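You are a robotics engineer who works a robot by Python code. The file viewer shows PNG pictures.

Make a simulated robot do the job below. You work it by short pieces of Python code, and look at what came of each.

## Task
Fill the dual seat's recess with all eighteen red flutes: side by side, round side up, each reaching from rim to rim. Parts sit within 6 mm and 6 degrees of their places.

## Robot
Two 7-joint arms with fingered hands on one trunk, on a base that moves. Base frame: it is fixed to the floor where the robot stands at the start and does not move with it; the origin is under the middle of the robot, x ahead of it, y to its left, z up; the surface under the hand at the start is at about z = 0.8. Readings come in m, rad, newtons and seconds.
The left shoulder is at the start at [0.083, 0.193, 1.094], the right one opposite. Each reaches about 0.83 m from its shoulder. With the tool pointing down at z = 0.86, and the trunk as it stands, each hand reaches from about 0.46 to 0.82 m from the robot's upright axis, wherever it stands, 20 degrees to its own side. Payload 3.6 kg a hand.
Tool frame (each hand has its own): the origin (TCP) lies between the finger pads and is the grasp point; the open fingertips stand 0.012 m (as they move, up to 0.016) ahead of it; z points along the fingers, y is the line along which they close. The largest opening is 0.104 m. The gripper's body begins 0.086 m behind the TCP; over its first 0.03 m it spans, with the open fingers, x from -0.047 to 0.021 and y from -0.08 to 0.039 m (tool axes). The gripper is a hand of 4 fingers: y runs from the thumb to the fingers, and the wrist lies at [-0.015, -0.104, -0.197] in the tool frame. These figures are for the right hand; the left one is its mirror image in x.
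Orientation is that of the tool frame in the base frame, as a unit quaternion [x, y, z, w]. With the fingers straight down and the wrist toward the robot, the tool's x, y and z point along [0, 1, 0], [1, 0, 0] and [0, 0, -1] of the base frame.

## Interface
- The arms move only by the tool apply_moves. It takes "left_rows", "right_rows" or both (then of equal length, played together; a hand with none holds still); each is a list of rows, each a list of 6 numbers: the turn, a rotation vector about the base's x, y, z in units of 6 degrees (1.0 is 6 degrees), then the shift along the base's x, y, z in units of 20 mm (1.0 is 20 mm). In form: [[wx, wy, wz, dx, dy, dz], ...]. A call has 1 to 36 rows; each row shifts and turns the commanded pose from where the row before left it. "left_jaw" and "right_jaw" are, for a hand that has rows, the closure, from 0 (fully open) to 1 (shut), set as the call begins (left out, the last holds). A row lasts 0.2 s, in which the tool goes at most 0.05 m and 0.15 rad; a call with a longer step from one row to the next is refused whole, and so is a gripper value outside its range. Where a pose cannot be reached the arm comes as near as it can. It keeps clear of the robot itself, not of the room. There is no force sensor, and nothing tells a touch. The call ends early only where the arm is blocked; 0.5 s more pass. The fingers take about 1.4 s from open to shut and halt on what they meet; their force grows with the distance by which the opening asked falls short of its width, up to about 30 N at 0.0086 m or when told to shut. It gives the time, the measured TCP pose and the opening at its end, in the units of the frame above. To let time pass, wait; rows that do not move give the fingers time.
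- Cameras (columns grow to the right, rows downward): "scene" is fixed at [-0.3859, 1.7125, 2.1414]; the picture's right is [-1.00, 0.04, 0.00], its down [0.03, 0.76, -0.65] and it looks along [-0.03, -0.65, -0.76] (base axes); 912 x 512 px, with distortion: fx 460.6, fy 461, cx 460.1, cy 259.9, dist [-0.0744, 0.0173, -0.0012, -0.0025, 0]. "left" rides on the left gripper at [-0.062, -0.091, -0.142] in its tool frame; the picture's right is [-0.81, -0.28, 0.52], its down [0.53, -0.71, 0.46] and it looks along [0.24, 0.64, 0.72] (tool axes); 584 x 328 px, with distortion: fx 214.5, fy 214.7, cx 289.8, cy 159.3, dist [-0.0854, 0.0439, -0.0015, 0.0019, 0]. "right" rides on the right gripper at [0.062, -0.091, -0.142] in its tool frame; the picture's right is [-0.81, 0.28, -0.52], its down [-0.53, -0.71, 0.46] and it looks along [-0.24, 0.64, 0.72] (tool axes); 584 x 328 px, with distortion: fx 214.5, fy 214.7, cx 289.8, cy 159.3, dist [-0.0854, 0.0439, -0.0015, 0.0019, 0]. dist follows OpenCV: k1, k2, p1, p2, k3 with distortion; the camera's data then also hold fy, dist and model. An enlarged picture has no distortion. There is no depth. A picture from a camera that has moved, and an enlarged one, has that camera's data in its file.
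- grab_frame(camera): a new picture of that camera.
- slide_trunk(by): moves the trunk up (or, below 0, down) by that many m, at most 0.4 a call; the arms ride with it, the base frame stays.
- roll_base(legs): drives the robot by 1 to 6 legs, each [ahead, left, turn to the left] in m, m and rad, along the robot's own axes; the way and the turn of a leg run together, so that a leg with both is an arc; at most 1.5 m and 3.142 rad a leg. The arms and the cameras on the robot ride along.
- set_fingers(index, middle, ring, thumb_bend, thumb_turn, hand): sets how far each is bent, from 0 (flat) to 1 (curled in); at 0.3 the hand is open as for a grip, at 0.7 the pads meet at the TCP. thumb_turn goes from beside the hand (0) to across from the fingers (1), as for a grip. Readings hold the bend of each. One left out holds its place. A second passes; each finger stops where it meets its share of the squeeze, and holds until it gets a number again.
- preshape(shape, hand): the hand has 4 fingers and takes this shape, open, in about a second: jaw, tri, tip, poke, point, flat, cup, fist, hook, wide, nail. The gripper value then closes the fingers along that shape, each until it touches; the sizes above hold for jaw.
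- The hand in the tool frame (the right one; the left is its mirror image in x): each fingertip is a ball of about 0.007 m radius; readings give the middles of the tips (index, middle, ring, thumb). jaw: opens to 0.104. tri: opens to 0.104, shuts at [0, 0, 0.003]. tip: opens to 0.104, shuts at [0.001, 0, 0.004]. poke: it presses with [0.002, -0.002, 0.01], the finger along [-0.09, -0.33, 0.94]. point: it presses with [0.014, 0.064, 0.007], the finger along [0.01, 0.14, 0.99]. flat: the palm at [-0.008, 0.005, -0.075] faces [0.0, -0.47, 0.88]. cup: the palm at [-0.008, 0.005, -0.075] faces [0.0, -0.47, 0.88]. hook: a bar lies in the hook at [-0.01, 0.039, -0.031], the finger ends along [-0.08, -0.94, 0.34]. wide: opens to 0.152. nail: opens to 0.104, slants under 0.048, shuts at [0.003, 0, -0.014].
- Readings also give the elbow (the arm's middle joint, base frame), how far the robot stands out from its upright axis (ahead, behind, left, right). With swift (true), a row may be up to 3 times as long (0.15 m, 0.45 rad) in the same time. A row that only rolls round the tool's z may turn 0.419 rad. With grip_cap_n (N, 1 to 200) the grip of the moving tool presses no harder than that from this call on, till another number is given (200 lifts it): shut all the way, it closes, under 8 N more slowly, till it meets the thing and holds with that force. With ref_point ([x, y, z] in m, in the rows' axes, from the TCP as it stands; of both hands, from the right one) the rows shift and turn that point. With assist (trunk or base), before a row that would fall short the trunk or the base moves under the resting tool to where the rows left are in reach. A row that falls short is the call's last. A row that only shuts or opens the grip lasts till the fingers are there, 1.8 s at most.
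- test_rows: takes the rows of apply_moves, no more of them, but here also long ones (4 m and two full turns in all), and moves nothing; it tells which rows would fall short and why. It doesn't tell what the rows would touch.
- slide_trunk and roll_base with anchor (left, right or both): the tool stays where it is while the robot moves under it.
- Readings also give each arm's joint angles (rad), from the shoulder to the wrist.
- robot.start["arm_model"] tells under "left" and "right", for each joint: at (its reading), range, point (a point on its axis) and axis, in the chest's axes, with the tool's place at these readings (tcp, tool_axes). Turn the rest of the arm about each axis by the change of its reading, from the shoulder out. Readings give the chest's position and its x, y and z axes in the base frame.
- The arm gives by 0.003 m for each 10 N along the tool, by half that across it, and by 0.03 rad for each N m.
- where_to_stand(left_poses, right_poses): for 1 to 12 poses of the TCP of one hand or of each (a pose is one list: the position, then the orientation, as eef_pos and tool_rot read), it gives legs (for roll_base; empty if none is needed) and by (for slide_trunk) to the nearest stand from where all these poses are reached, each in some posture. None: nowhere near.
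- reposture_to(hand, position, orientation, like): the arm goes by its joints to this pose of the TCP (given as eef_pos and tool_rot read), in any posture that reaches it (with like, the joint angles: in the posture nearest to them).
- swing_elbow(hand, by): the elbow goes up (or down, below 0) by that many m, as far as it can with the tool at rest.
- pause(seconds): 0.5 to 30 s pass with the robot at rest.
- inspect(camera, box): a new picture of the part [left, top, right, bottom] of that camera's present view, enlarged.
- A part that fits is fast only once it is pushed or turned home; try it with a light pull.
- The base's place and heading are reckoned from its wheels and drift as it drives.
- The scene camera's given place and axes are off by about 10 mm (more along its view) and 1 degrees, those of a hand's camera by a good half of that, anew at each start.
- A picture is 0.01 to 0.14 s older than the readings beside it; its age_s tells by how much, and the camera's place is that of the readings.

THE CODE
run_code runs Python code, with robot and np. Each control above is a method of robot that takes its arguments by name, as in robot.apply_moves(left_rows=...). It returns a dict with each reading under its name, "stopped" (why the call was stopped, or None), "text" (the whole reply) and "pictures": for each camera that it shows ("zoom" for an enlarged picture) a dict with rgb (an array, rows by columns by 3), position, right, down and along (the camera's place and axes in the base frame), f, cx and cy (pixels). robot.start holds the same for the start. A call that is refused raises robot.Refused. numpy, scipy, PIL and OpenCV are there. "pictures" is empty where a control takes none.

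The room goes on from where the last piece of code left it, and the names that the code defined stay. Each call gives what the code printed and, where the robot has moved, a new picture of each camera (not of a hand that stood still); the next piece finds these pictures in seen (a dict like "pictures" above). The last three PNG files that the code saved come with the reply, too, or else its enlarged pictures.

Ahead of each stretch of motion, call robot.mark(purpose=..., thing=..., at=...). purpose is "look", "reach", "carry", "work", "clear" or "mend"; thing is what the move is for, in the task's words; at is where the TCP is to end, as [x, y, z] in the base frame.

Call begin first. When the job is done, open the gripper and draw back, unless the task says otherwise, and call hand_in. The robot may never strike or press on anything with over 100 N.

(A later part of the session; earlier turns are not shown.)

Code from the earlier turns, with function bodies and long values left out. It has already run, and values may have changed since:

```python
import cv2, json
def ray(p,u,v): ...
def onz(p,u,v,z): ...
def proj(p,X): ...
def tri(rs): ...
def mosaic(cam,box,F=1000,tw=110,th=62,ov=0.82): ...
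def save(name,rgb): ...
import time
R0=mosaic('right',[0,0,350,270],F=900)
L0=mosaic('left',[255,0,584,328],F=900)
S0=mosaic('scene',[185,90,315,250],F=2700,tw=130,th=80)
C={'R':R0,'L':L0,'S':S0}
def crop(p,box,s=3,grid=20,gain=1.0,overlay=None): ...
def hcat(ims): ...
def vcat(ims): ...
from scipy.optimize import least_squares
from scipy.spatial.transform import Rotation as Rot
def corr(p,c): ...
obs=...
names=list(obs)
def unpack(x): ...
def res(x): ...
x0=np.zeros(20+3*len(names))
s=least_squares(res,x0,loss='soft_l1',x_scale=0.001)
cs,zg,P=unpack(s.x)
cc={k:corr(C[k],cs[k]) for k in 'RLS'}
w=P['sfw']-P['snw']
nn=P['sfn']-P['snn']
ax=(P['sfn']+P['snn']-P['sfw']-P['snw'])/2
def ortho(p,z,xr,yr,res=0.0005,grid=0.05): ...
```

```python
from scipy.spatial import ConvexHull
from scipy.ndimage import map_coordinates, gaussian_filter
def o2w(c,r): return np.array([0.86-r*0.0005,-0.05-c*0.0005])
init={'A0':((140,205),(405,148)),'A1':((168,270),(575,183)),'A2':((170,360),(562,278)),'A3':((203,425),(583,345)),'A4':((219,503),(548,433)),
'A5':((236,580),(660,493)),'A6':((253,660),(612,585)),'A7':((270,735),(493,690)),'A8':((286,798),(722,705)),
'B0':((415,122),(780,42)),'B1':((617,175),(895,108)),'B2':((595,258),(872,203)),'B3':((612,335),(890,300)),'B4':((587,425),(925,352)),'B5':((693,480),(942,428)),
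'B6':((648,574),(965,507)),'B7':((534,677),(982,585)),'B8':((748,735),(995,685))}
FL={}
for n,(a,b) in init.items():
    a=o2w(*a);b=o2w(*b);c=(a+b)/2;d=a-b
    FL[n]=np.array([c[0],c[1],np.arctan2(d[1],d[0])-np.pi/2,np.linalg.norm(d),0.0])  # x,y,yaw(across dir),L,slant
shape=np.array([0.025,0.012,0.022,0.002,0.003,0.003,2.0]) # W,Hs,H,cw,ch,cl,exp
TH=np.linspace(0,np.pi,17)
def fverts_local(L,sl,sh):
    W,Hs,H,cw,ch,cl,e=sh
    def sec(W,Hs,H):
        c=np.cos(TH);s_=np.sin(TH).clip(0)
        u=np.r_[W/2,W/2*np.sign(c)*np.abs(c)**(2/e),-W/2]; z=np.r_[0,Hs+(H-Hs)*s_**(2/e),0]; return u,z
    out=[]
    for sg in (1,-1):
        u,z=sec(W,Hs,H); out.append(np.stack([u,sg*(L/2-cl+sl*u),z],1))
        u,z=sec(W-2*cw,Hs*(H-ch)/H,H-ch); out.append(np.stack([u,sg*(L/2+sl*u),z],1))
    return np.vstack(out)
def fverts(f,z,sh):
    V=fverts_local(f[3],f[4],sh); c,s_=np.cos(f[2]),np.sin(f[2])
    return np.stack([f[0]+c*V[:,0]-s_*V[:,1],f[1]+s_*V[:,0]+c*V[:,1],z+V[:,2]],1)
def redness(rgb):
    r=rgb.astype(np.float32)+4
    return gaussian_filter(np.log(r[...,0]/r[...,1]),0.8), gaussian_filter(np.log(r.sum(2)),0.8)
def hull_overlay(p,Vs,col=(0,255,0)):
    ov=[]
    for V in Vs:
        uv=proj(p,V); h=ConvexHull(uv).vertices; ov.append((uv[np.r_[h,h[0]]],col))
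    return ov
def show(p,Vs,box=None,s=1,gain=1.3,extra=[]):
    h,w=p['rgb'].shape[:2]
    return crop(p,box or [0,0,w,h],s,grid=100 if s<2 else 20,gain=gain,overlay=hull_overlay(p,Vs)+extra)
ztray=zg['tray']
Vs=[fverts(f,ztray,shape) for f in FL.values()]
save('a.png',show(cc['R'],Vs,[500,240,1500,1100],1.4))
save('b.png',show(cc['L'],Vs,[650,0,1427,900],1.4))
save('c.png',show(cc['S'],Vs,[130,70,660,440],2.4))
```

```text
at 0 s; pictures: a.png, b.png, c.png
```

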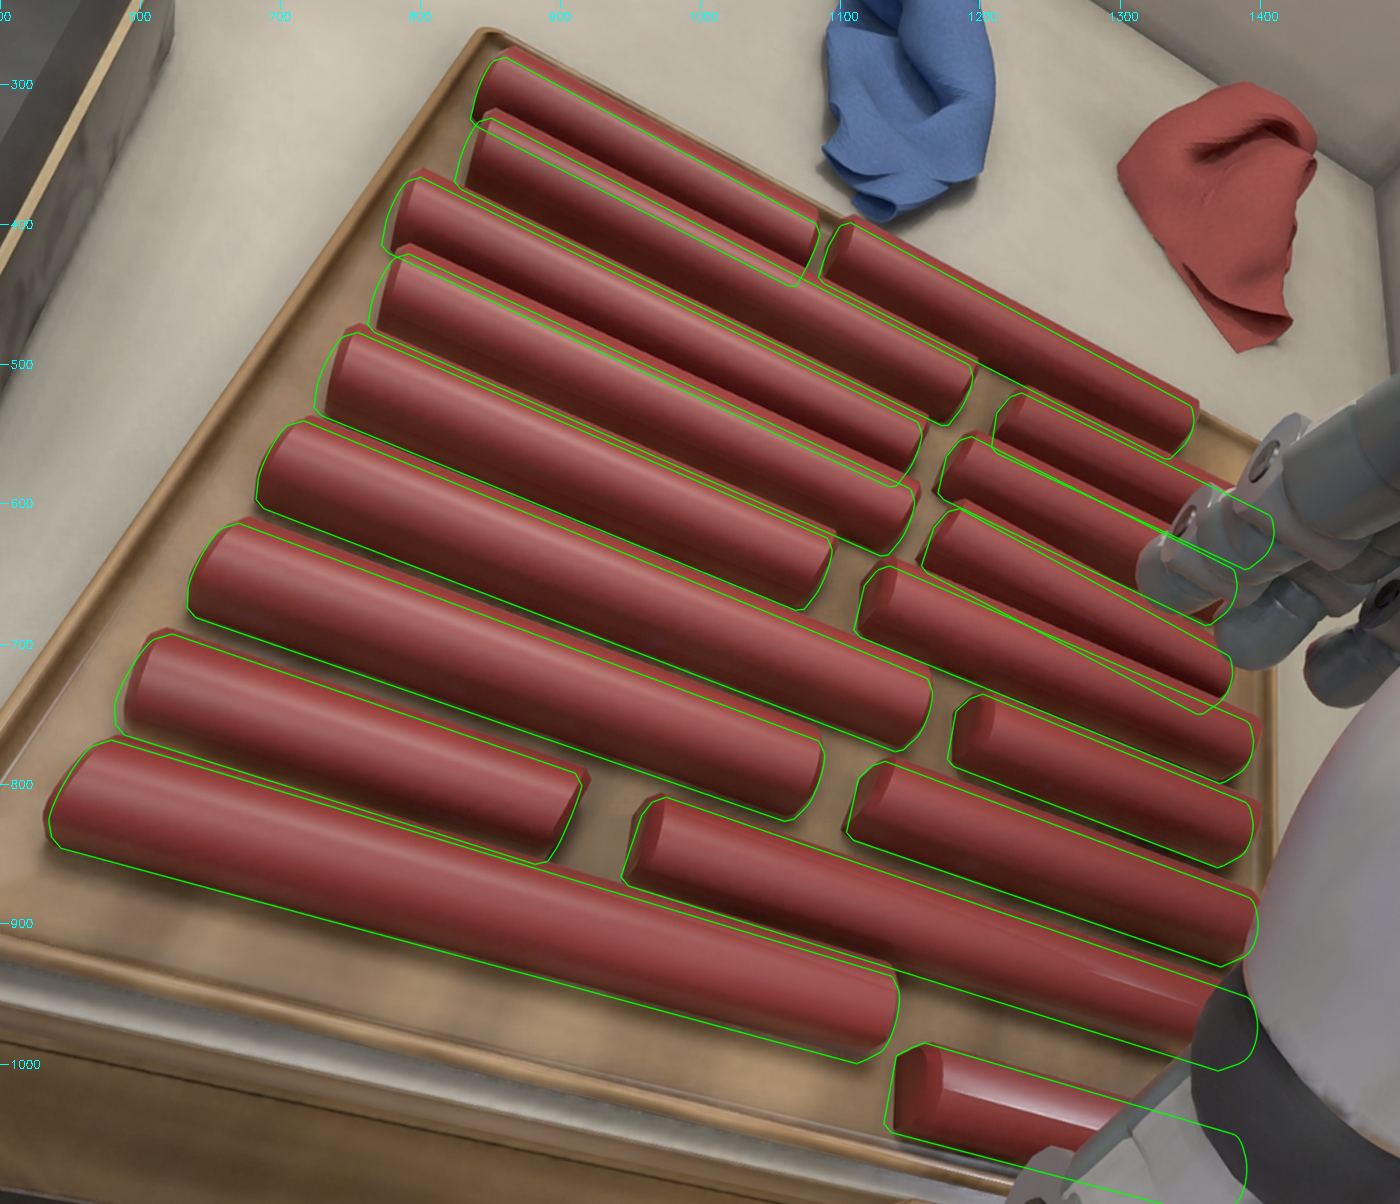

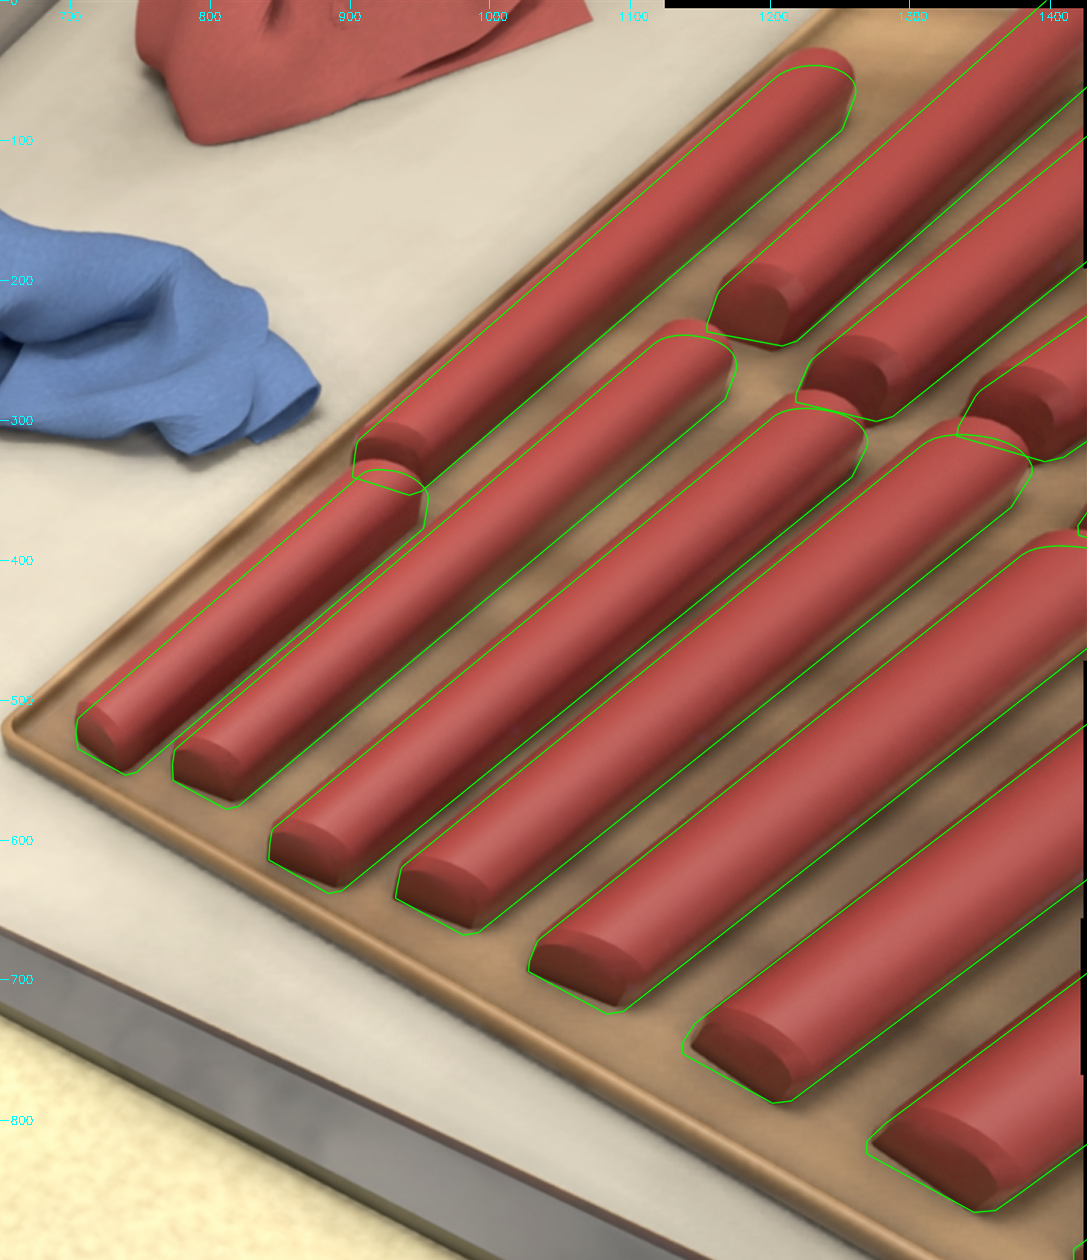

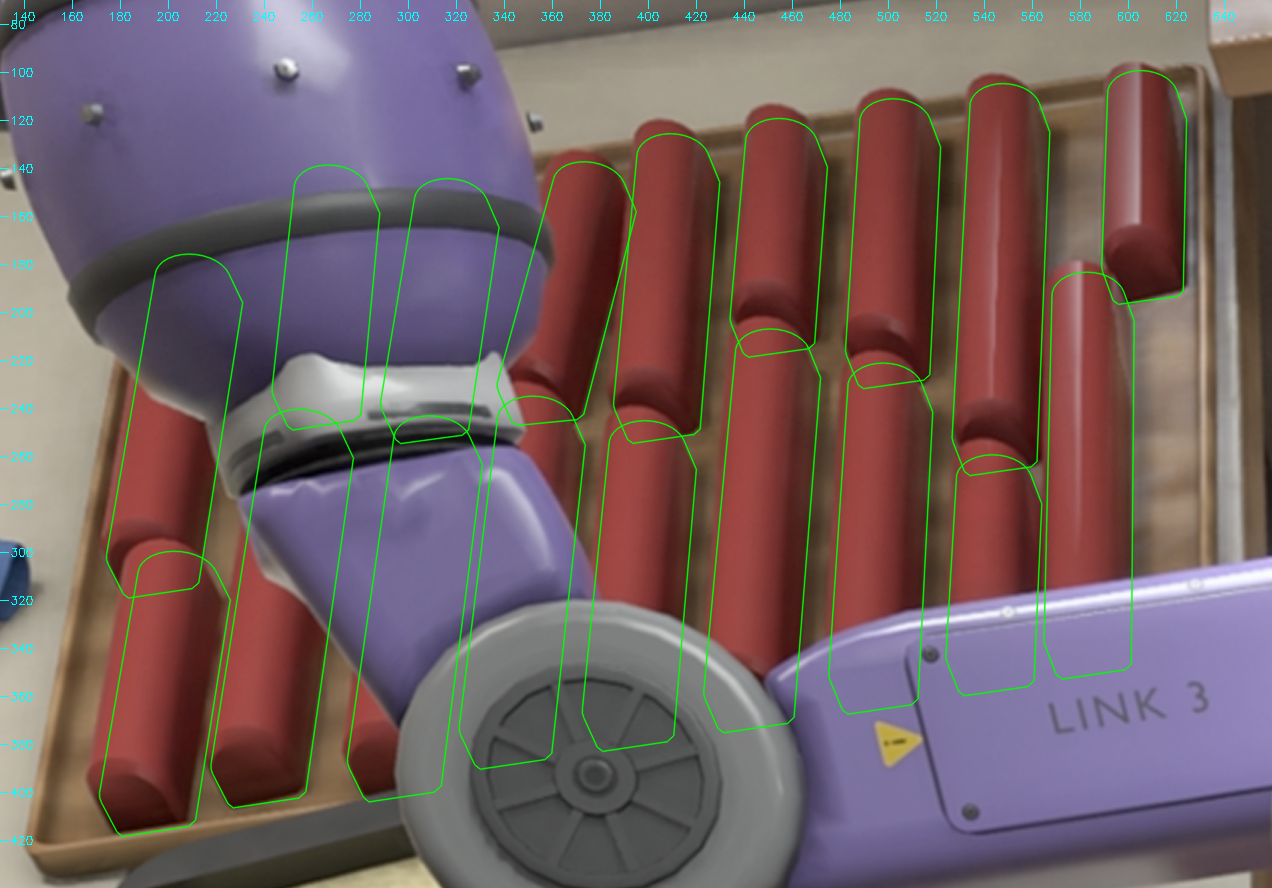

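```python
def prep(p):
    if '_lg' not in p:
        r=np.log(p['rgb'].astype(np.float32)+12)
        p['_lg']=np.stack([gaussian_filter(r[...,i],0.8) for i in range(3)],-1)
    return p['_lg']
def samp(lg,uv):
    return np.stack([map_coordinates(lg[...,i],[uv[...,1],uv[...,0]],order=1,mode='nearest') for i in range(3)],-1)
def find_edges(p,Vs,rng=6,step=7,which=None,mask=None,redonly=False):
    lg=prep(p);h,w=lg.shape[:2]
    uvs=[proj(p,V) for V in Vs]
    front=[((V-p['position'])@p['along']).min()>0.03 for V in Vs]
    hulls=[ConvexHull(uv) if f else None for uv,f in zip(uvs,front)]
    out=[]
    for k,(V,uv,hl) in enumerate(zip(Vs,uvs,hulls)):
        if hl is None or (which is not None and k not in which): continue
        vs=hl.vertices; I=[];J=[];T=[]
        acc=0
        for a,b in zip(vs,np.roll(vs,-1)):
            l=np.linalg.norm(uv[b]-uv[a]); st=step*(2.5 if l>80 else 0.5)
            n=max(1,int(l/st)) if l>1.5 else 0
            for t in (np.arange(n)+.5)/max(n,1): I.append(a);J.append(b);T.append(t)
        I=np.array(I);J=np.array(J);T=np.array(T)
        X=V[I]*(1-T[:,None])+V[J]*T[:,None]; q=proj(p,X)
        d=uv[J]-uv[I]; nrm=np.stack([d[:,1],-d[:,0]],1)/np.linalg.norm(d,axis=1)[:,None]
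        ok=(q[:,0]>rng+20)&(q[:,0]<w-rng-20)&(q[:,1]>rng+15)&(q[:,1]<h-rng-15)
        dirs=X-p['position']
        for m,(V2,h2) in enumerate(zip(Vs,hulls)):
            if m==k or h2 is None: continue
            ins=(q@h2.equations[:,:2].T+h2.equations[:,2]).max(1)<3
            if ins.any():
                # nearer test: ray parameter of closest approach to other's axis
                a=V2[:len(V2)//2].mean(0);b=V2[len(V2)//2:].mean(0); ts=np.linspace(0,1,30)[:,None]; ax=a*(1-ts)+b*ts-p['position']
                for i in np.where(ins&ok)[0]:
                    dn=dirs[i]/np.linalg.norm(dirs[i]); s_=ax@dn; j=np.argmin(np.linalg.norm(ax-s_[:,None]*dn,axis=1))
                    if s_[j]<np.linalg.norm(dirs[i])+0.005 or redonly: ok[i]=False
        if mask is not None:
            qi=q.round().astype(int); ok&=~mask[qi[:,1].clip(0,h-1),qi[:,0].clip(0,w-1)]
        if not ok.any(): continue
        I,J,T,q,nrm=I[ok],J[ok],T[ok],q[ok],nrm[ok]
        ss=np.arange(-rng-2,rng+2.01,0.5)
        c=samp(lg,q[:,None]+ss[None,:,None]*nrm[:,None])
        red=c[...,0]-c[...,1]; lum=c.mean(-1)
        gr=(red[:,:-4]-red[:,4:]); gl=np.abs(lum[:,:-4]-lum[:,4:])
        inside=np.concatenate([red[:,:1].repeat(2,1),red[:,:-6]],1)
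        sc=(gr.clip(0)*2+gl*0.7)*(inside>0.38)*np.exp(-0.5*(ss[2:-2]/(rng*1.1))**2)
        j=sc.argmax(1); best=sc.max(1); good=(best>0.12)&(j>0)&(j<sc.shape[1]-1)
        ar=np.arange(len(j)); jj=j.clip(1,sc.shape[1]-2)
        y0,y1,y2=sc[ar,jj-1],sc[ar,jj],sc[ar,jj+1]; off=(0.5*(y0-y2)/(y0-2*y1+y2-1e-9)).clip(-1,1)
        s_=ss[2:-2][j]+off*0.5
        e=q+s_[:,None]*nrm
        if good.any(): out.append((k,I[good],J[good],T[good],e[good],nrm[good],np.minimum(best[good]/0.4,1)))
    return out
def edge_res(p,Vs,E):
    r=[]
    for k,I,J,T,e,n,w in E:
        V=Vs[k]; X=V[I]*(1-T[:,None])+V[J]*T[:,None]
        r.append(((proj(p,X)-e)*n).sum(1)*w)
    return np.concatenate(r) if r else np.zeros(0)
def robot_mask(p,dil=9):
    r=p['rgb'].astype(np.float32)+4
    m=(r[...,2]>0.93*r[...,0])
    m=cv2.morphologyEx(m.astype(np.uint8),cv2.MORPH_OPEN,np.ones((3,3)))
    return cv2.dilate(m,np.ones((2*dil+1,2*dil+1)))>0
for k in C: prep(C[k])
MK={k:robot_mask(C[k],5 if k=='S' else 9) for k in C}
MK['R'][:, :1200]=False; MK['R'][950:1050,:1270]=False
fn=list(FL)
xb=s.x.copy(); nb=len(xb)
xf=np.r_[xb,shape,np.concatenate([FL[n] for n in fn])]
shape0=shape.copy(); F0=np.array([FL[n] for n in fn])
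def parts(x):
    cs,zg,P=unpack(x[:nb]); sh=x[nb:nb+7]; F=x[nb+7:].reshape(-1,5)
    return {k:corr(C[k],cs[k]) for k in 'RLS'},[fverts(f,zg['tray'],sh) for f in F],sh,F
t0=time.time()
for it,rng in enumerate([10,7,4,3]):
    cc,Vs,sh,F=parts(xf)
    E={k:find_edges(cc[k],Vs,rng=rng if k!='S' else max(2,rng*0.6),mask=MK[k]) for k in 'RLS'}
    def rr(x):
        cc,Vs,sh,F=parts(x)
        return np.concatenate([res(x[:nb]),(sh-shape0)/np.array([.003,.004,.004,.002,.002,.002,.3]),((F-F0)/np.array([.01,.01,.1,.02,.2])).ravel()]+[edge_res(cc[k],Vs,E[k])/1.5 for k in 'RLS'])
    so=least_squares(rr,xf,loss='soft_l1',x_scale='jac',max_nfev=8); xf=so.x
    print(it,so.cost,len(so.fun),time.time()-t0)
cc,Vs,sh,F=parts(xf); cs,zg,P=unpack(xf[:nb])
print(zg,sh.round(4))
for k in cs: print(k,(cs[k][:3]*1000).round(1),np.degrees(cs[k][3:]).round(2))
for i in np.argsort(F[:,3]): print(fn[i],F[i,:2].round(4),np.degrees(F[i,2]).round(1),(F[i,3]*1000).round(1),F[i,4].round(3))
save('a.png',show(cc['R'],Vs,[500,240,1500,1100],1.4))
save('b.png',show(cc['L'],Vs,[650,0,1427,900],1.4))
save('c.png',show(cc['S'],Vs,[130,70,660,440],2.4))
```

```text
0 559.7292094370899 2440 20.81273102760315
code11:19: RuntimeWarning: divide by zero encountered in power
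  u=np.r_[W/2,W/2*np.sign(c)*np.abs(c)**(2/e),-W/2]; z=np.r_[0,Hs+(H-Hs)*s_**(2/e),0]; return u,z
code3:16: RuntimeWarning: invalid value encountered in divide
  x=x/z;y=y/z
1 166.5117320028877 2391 38.39644384384155
2 85.04396015308393 2336 58.19098114967346
3 70.072591729815 2363 71.86176419258118
{'rim': np.float64(0.867384092077026), 'tray': np.float64(0.8106699764308377)} [2.490e-02 1.550e-02 2.820e-02 1.900e-03 5.100e-03 3.000e-03 2.004e+00]
R [-2.4  1.2  3.5] [0.32 0.3  0.21]
L [  0.4  -2.3 -16.4] [-0.11 -0.18 -0.14]
S [-0.8  1.  -4. ] [-0.44 -0.19  0.37]
A7 [ 0.5033 -0.2415] 12.1 113.0 0.151
B8 [ 0.5039 -0.4836] 12.4 119.3 0.155
B5 [ 0.6316 -0.4588] 12.0 126.2 0.146
A0 [ 0.7745 -0.1859] 12.2 133.1 -0.147
B3 [ 0.7021 -0.4239] 6.9 138.1 -0.183
B2 [ 0.7452 -0.416 ] 12.2 142.5 -0.135
B1 [ 0.7902 -0.427 ] 14.3 144.3 -0.165
B6 [ 0.5891 -0.4506] 12.1 158.7 -0.148
A4 [ 0.6261 -0.2424] 12.1 166.2 0.147
B4 [ 0.666  -0.4276] 12.0 172.8 0.135
A6 [ 0.5495 -0.2657] 12.1 179.8 -0.153
B0 [ 0.8192 -0.3488] 12.5 186.0 0.104
A3 [ 0.668  -0.2471] 12.1 192.9 0.15
A2 [ 0.7012 -0.2341] 12.1 199.4 0.148
A1 [ 0.7475 -0.2368] 12.1 206.2 0.155
A5 [ 0.592  -0.2736] 12.1 213.1 -0.151
A8 [ 0.4846 -0.3007] 12.5 219.8 -0.141
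B7 [ 0.5431 -0.4265] 12.1 225.5 0.147
at 0 s; pictures: a.png, b.png, c.png
```

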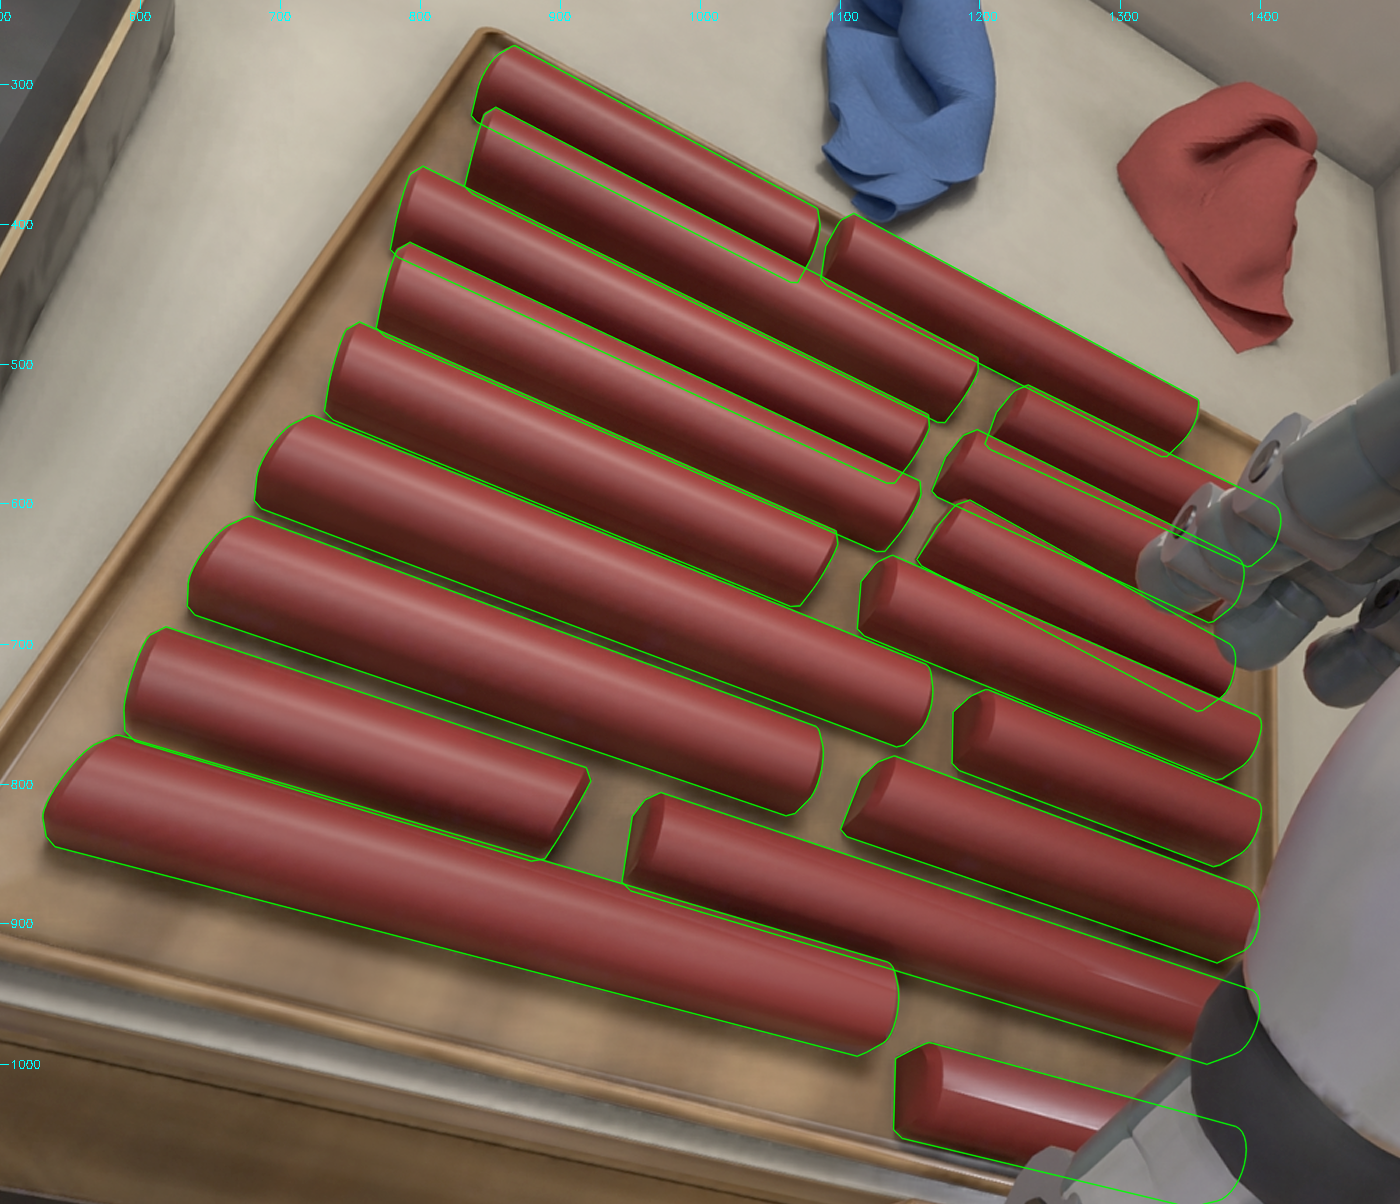

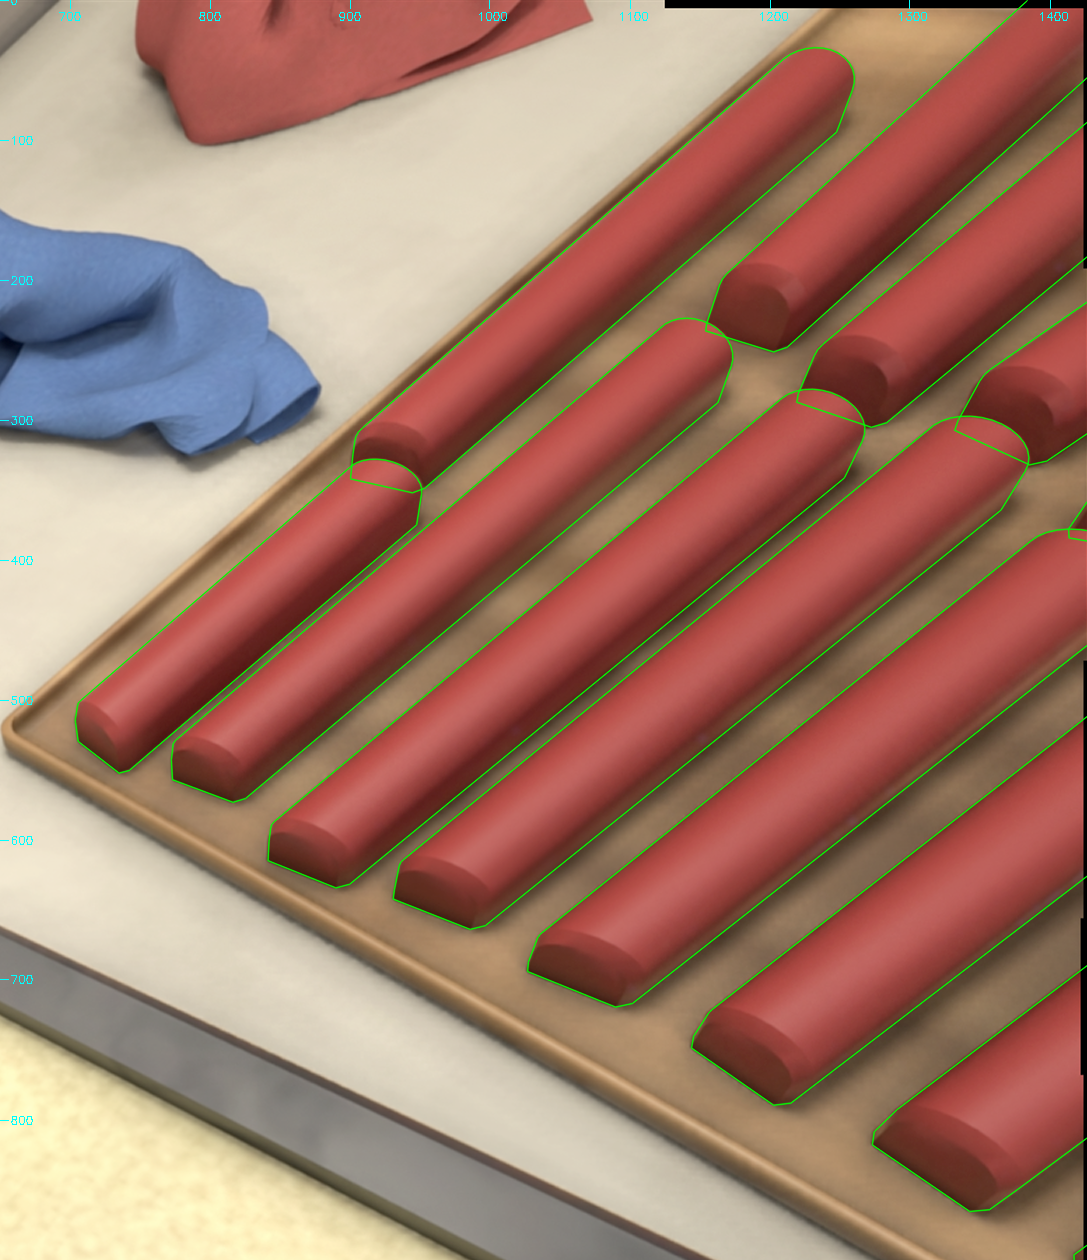

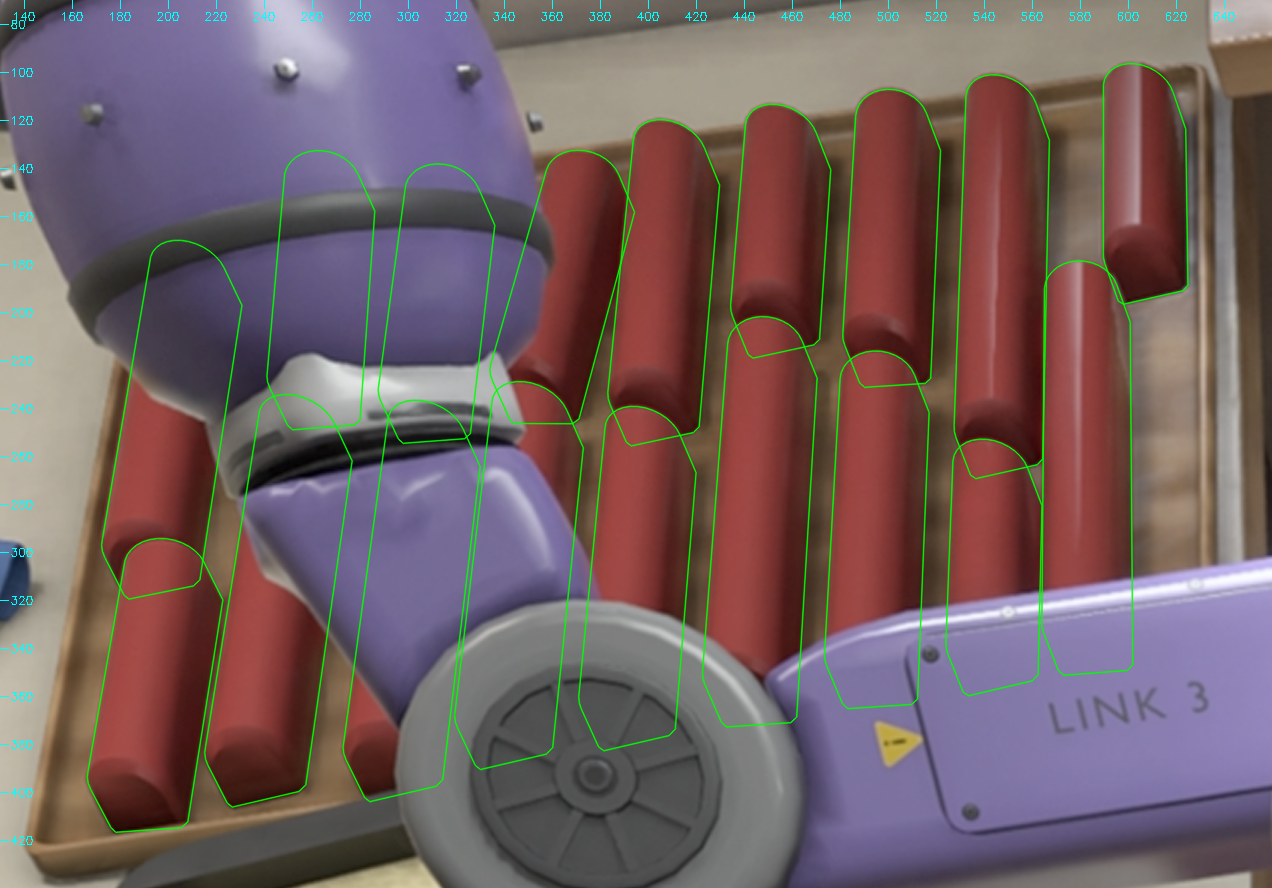

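```python
AM=robot.start['arm_model']
def rodr(a,t):
    K=np.array([[0,-a[2],a[1]],[a[2],0,-a[0]],[-a[1],a[0],0]]); return np.eye(3)+np.sin(t)*K+(1-np.cos(t))*K@K
ARM={}
for h in AM:
    m=AM[h]; ax=np.array(m['axis']);ax/=np.linalg.norm(ax,axis=1)[:,None]
    ARM[h]=dict(at=np.array(m['at']),rng=np.array(m['range']),pt=np.array(m['point']),ax=ax,tcp=np.array(m['tcp']),R=np.array(m['tool_axes']).T)
def fk(h,q):
    m=ARM[h];R=np.eye(3);t=np.zeros(3);P=[];A=[]
    for i in range(7):
        P.append(R@m['pt'][i]+t);A.append(R@m['ax'][i])
        Ri=rodr(m['ax'][i],q[i]-m['at'][i]); t=t+R@(m['pt'][i]-Ri@m['pt'][i]); R=R@Ri
    return R@m['tcp']+t,R@m['R'],np.array(P),np.array(A)
st=robot.start
CP=np.array(st['chest position']);CA=np.array(st['chest axes']).T
for h in ARM:
    p,R,Pj,A=fk(h,st[h+'_joint angles']); print(h,CP+CA@p,st[h+'_eef_pos'],(CA@R).round(3)); print((Pj@CA.T+CP).round(3))
    print(np.linalg.norm(Pj[3]-Pj[1]),np.linalg.norm(Pj[5]-Pj[3]))
def Rtool(yaw,lean=0,roll=0):
    # yaw: heading of tool y (deg); lean about tool y; roll about tool x
    R0_=np.array([[0,1,0],[1,0,0],[0,0,-1.]]).T
    return Rot.from_euler('z',yaw,degrees=True).as_matrix()@R0_@Rot.from_euler('yx',[lean,roll],degrees=True).as_matrix()
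def quat(R): return Rot.from_matrix(R).as_quat()
def pose(p,R): return [float(a) for a in list(p)+list(quat(R))]
cs_,zg_,P=unpack(xf[:nb])
print({k:P[k].round(4) for k in ('sfw','snw','sfn','snn')})
cn=(P['sfn']+P['snn'])/2; cw=(P['sfw']+P['snw'])/2
for k in (0,6,12,17):
    p=cn+(cw-cn)*(k+.5)/18
    for h in ('left','right'):
        for yaw in (-68,112):
            r=robot.where_to_stand(**{h+'_poses':[pose(p+[0,0,.005],Rtool(yaw)),pose(p+[0,0,.06],Rtool(yaw))]})
            print(k,h,yaw,r['text'][:200].replace('\n',' | '))
```

```text
left [0.5709722  0.11329026 1.12356512] [0.5698, 0.1126, 1.1235] [[-0.001  1.    -0.002]
 [ 1.     0.001  0.   ]
 [ 0.    -0.002 -1.   ]]
[[0.083 0.124 1.094]
 [0.083 0.192 1.094]
 [0.167 0.233 1.094]
 [0.373 0.309 1.116]
 [0.421 0.259 1.183]
 [0.467 0.128 1.321]
 [0.5   0.128 1.277]]
0.3133502353597329 0.28948832450118006
right [ 0.44064564 -0.35883469  1.05103775] [0.4402, -0.3594, 1.0511] [[-0.001  1.    -0.   ]
 [ 1.     0.001 -0.001]
 [-0.001 -0.    -1.   ]]
[[ 0.083 -0.125  1.094]
 [ 0.083 -0.193  1.094]
 [ 0.068 -0.275  1.137]
 [ 0.062 -0.467  1.244]
 [ 0.157 -0.453  1.255]
 [ 0.336 -0.374  1.248]
 [ 0.369 -0.374  1.204]]
0.3133988188234649 0.2894514742308238
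{'sfw': array([ 0.7036, -0.0113,  0.8674]), 'snw': array([ 0.4891, -0.0992,  0.8674]), 'sfn': array([0.4702, 0.4016, 0.8674]), 'snn': array([0.3667, 0.3593, 0.8674])}
0 left -68 legs: [] | by: 0.0
0 left 112 legs: [] | by: 0.0
0 right -68 legs: [[0.0, 0.3, 0.0]] | by: 0.0
0 right 112 legs: [[0.075, 0.15, 0.0]] | by: 0.0
6 left -68 legs: [] | by: 0.0
6 left 112 legs: [] | by: 0.0
6 right -68 legs: [[0.075, 0.15, 0.0]] | by: 0.0
6 right 112 legs: [[0.075, 0.075, 0.0]] | by: 0.0
12 left -68 legs: [] | by: 0.0
12 left 112 legs: [[0.075, 0.0, 0.0]] | by: 0.0
12 right -68 legs: [[0.075, 0.075, 0.0]] | by: 0.0
12 right 112 legs: [[0.075, 0.0, 0.0]] | by: 0.0
17 left -68 legs: [[0.075, 0.0, 0.0]] | by: 0.0
17 left 112 legs: [[0.15, -0.075, 0.0]] | by: 0.0
17 right -68 legs: [[0.075, 0.0, 0.0]] | by: 0.0
17 right 112 legs: [[0.15, 0.0, 0.0]] | by: 0.0
at 0 s; pictures: scene
```

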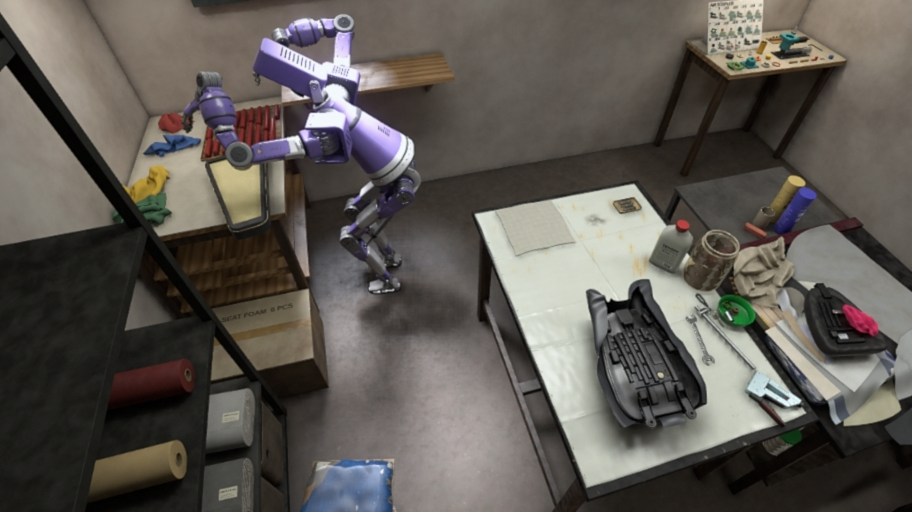

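```python
S1=mosaic('scene',[100,30,480,400],F=1300,tw=200,th=120)
S1c=corr(S1,cs['S'])
save('a.png',S1['rgb'])
save('b.png',ortho(S1c,0.806,(-0.6,1.2),(-1.1,1.0),res=0.002,grid=0.1))
save('c.png',ortho(S1c,0.0,(-0.6,1.2),(-1.1,1.0),res=0.002,grid=0.1))
```

```text
at 0 s; pictures: a.png, b.png, c.png
```

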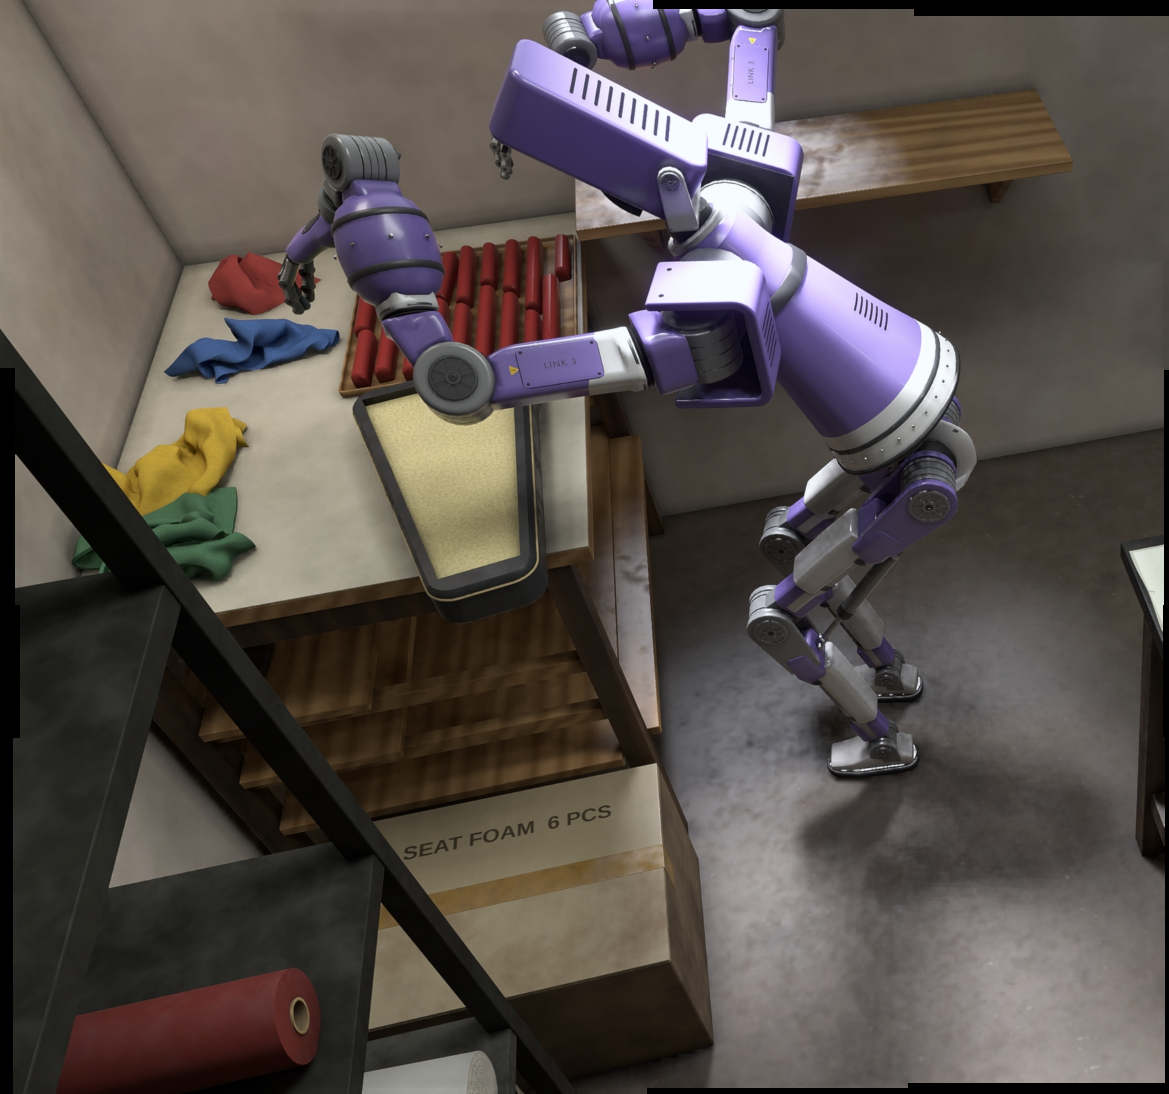

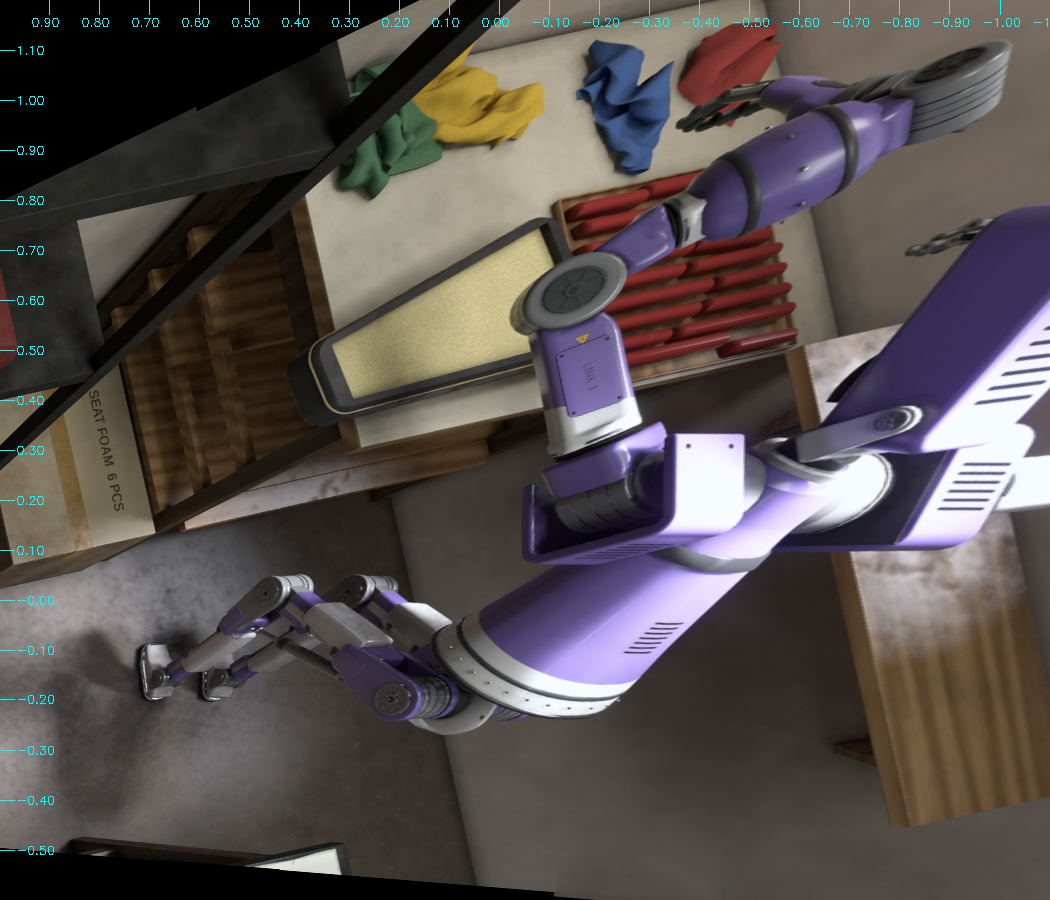

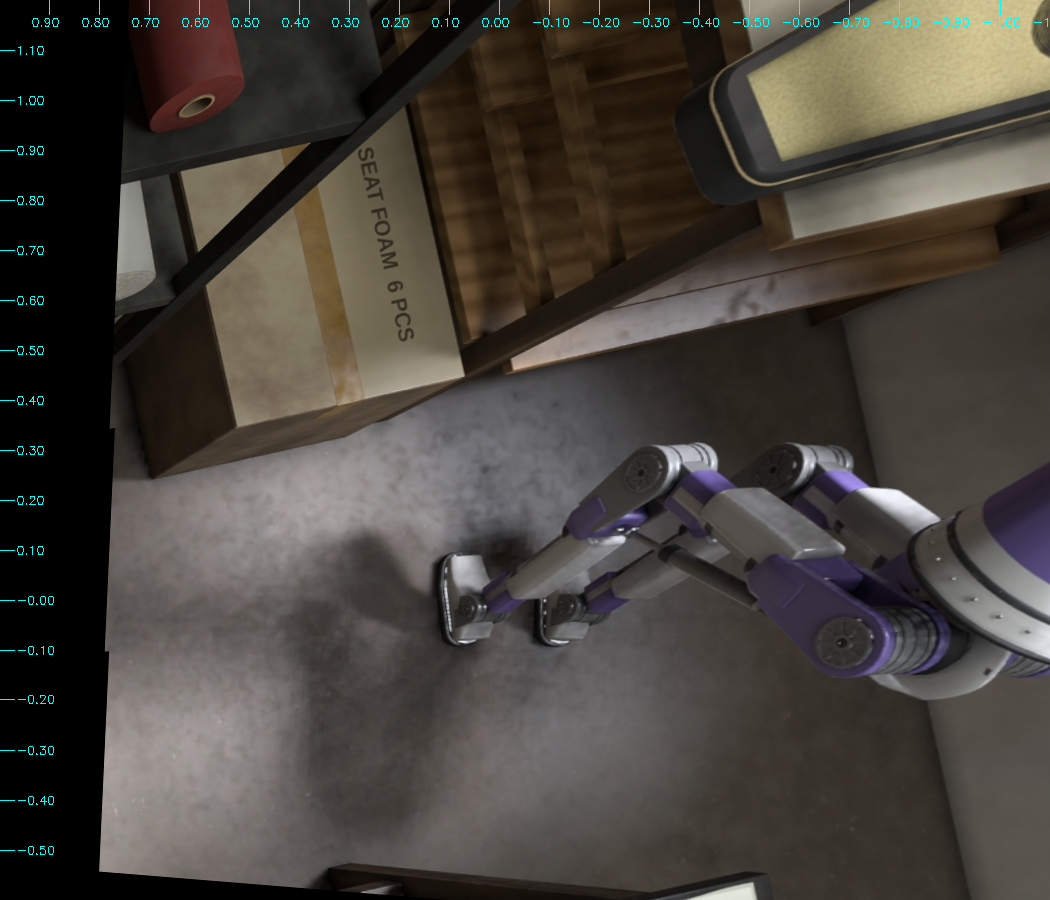

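```python
print('head',[ (lambda o,d:(o+d*(0.05-o[1])/d[1]).round(3))(*ray(S1c,u,v)) for u,v in [(492,130),(520,60),(690,200),(700,120)]])
order=['A7','B8','B5','A0','B3','B2','B1','B6','A4','B4','A6','B0','A3','A2','A1','A5','A8','B7']
FL={n:F[i].copy() for i,n in enumerate(fn)}
ztray=zg['tray']; zrim=zg['rim']
def rows_between(p0,R0_,p1,R1,n=1,rv=None):
    if rv is None: rv=Rot.from_matrix(R1@R0_.T).as_rotvec()
    return [list(np.degrees(rv)/6/n)+list((np.array(p1)-p0)/0.02/n)]*n
def to_stand(p,R,stand):
    Rz=Rot.from_euler('z',-stand[2],degrees=True).as_matrix()
    return Rz@(np.array(p)-[stand[0],stand[1],0]),Rz@R
def test_path(h,wps,stand=(0,0,0),cur=None,n=4):
    cur=cur or robot.start
    p=np.array(cur[h+'_eef_pos']);R=Rot.from_quat(cur[h+'_tool_rot']).as_matrix();rows=[]
    for q,Q in wps:
        q,Q=to_stand(q,Q,stand); rows+=rows_between(p,R,q,Q,n); p,R=q,Q
    return robot.test_rows(**{h+'_rows':[[float(a) for a in r] for r in rows]})
def slot(k): return cn+(cw-cn)*(k+.5)/18
def job(k,lean_pick=0,lean_place=0):
    f=FL[order[k]]; a=np.array([f[0],f[1],ztray+.012]); b=slot(k)
    y0=np.degrees(f[2]); y1=-67.7 if f[4]>0 else 112.3
    up=np.array([0,0,1.])
    return [(a+.1*up,Rtool(y0,lean_pick)),(a,Rtool(y0,lean_pick)),(a+.12*up,Rtool(y0,lean_pick)),(b+.06*up,Rtool(y1,lean_place)),(b,Rtool(y1,lean_place))]
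r=test_path('right',job(0),(0,0.1,35)); print(r.keys()); print(r['text'])
r=test_path('right',job(3),(0.03,0.0,35)); print(r['text'])
```

```text
head [array([0.321, 0.05 , 1.329]), array([0.255, 0.05 , 1.417]), array([0.091, 0.05 , 1.224]), array([0.052, 0.05 , 1.334])]
dict_keys(['stopped', 'text', 'right hand would fall short', 'right fingertips at the last pose, as now bent (base frame)', 'pictures'])
right hand would fall short: row 13, 14, 15, 16, 17, 18, 19, 20 (row 13: joint 4 at its end (1 is at the shoulder); short by 0.034 m and 0.07 rad; another posture of the arm reaches the last pose; with assist the robot looks for a place from which the rows are in reach)
right fingertips at the last pose, as now bent (base frame): [[0.494, -0.08, 0.864], [0.478, -0.077, 0.863], [0.461, -0.074, 0.867], [0.514, 0.035, 0.865]]
every row is in reach
right fingertips at the last pose, as now bent (base frame): [[0.523, 0.058, 0.864], [0.54, 0.055, 0.863], [0.557, 0.052, 0.867], [0.503, -0.057, 0.865]]
at 0 s; pictures: scene
```

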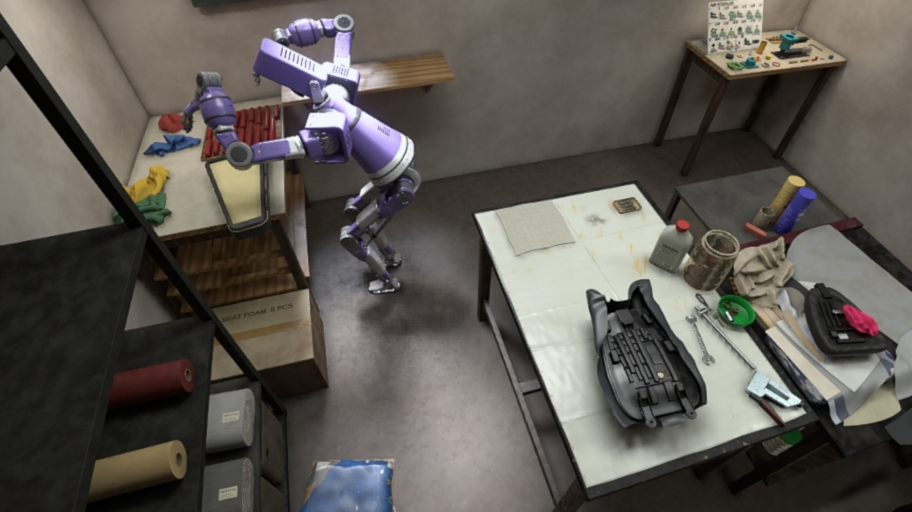

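```python
def zero_geom(h):
    # geometry with all joints at 0
    p,R,Pj,A=fk(h,np.zeros(7)); return p,R,Pj,A
for h in ARM:
    p,R,Pj,A=zero_geom(h); print(h,p.round(4),'\n',R.round(3),'\n',Pj.round(4),'\n',A.round(3))
```

```text
left [-0.0154  0.1776 -0.8204] 
 [[ 0.     0.799 -0.602]
 [ 1.    -0.     0.   ]
 [ 0.    -0.602 -0.799]] 
 [[ 0.02    0.1246  0.    ]
 [ 0.02    0.1926  0.    ]
 [ 0.02    0.1926 -0.0936]
 [ 0.0491  0.1925 -0.312 ]
 [ 0.0199  0.1926 -0.4042]
 [ 0.02    0.1926 -0.6   ]
 [ 0.02    0.1926 -0.655 ]] 
 [[ 0. -1.  0.]
 [ 1.  0. -0.]
 [ 0.  0.  1.]
 [-0. -1.  0.]
 [ 0.  0.  1.]
 [-0. -1.  0.]
 [ 0.  0.  1.]]
right [-0.0151 -0.1776 -0.8204] 
 [[ 0.     0.799 -0.602]
 [ 1.    -0.     0.   ]
 [ 0.    -0.602 -0.799]] 
 [[ 0.02   -0.1246  0.    ]
 [ 0.02   -0.1926  0.    ]
 [ 0.02   -0.1926 -0.0936]
 [ 0.0492 -0.1925 -0.312 ]
 [ 0.0201 -0.1926 -0.4042]
 [ 0.0202 -0.1925 -0.6   ]
 [ 0.0202 -0.1926 -0.655 ]] 
 [[ 0. -1.  0.]
 [-1.  0. -0.]
 [-0.  0. -1.]
 [-0. -1.  0.]
 [-0. -0. -1.]
 [-0. -1. -0.]
 [ 0.  0. -1.]]
at 0 s; pictures: none, as the robot has not moved
```

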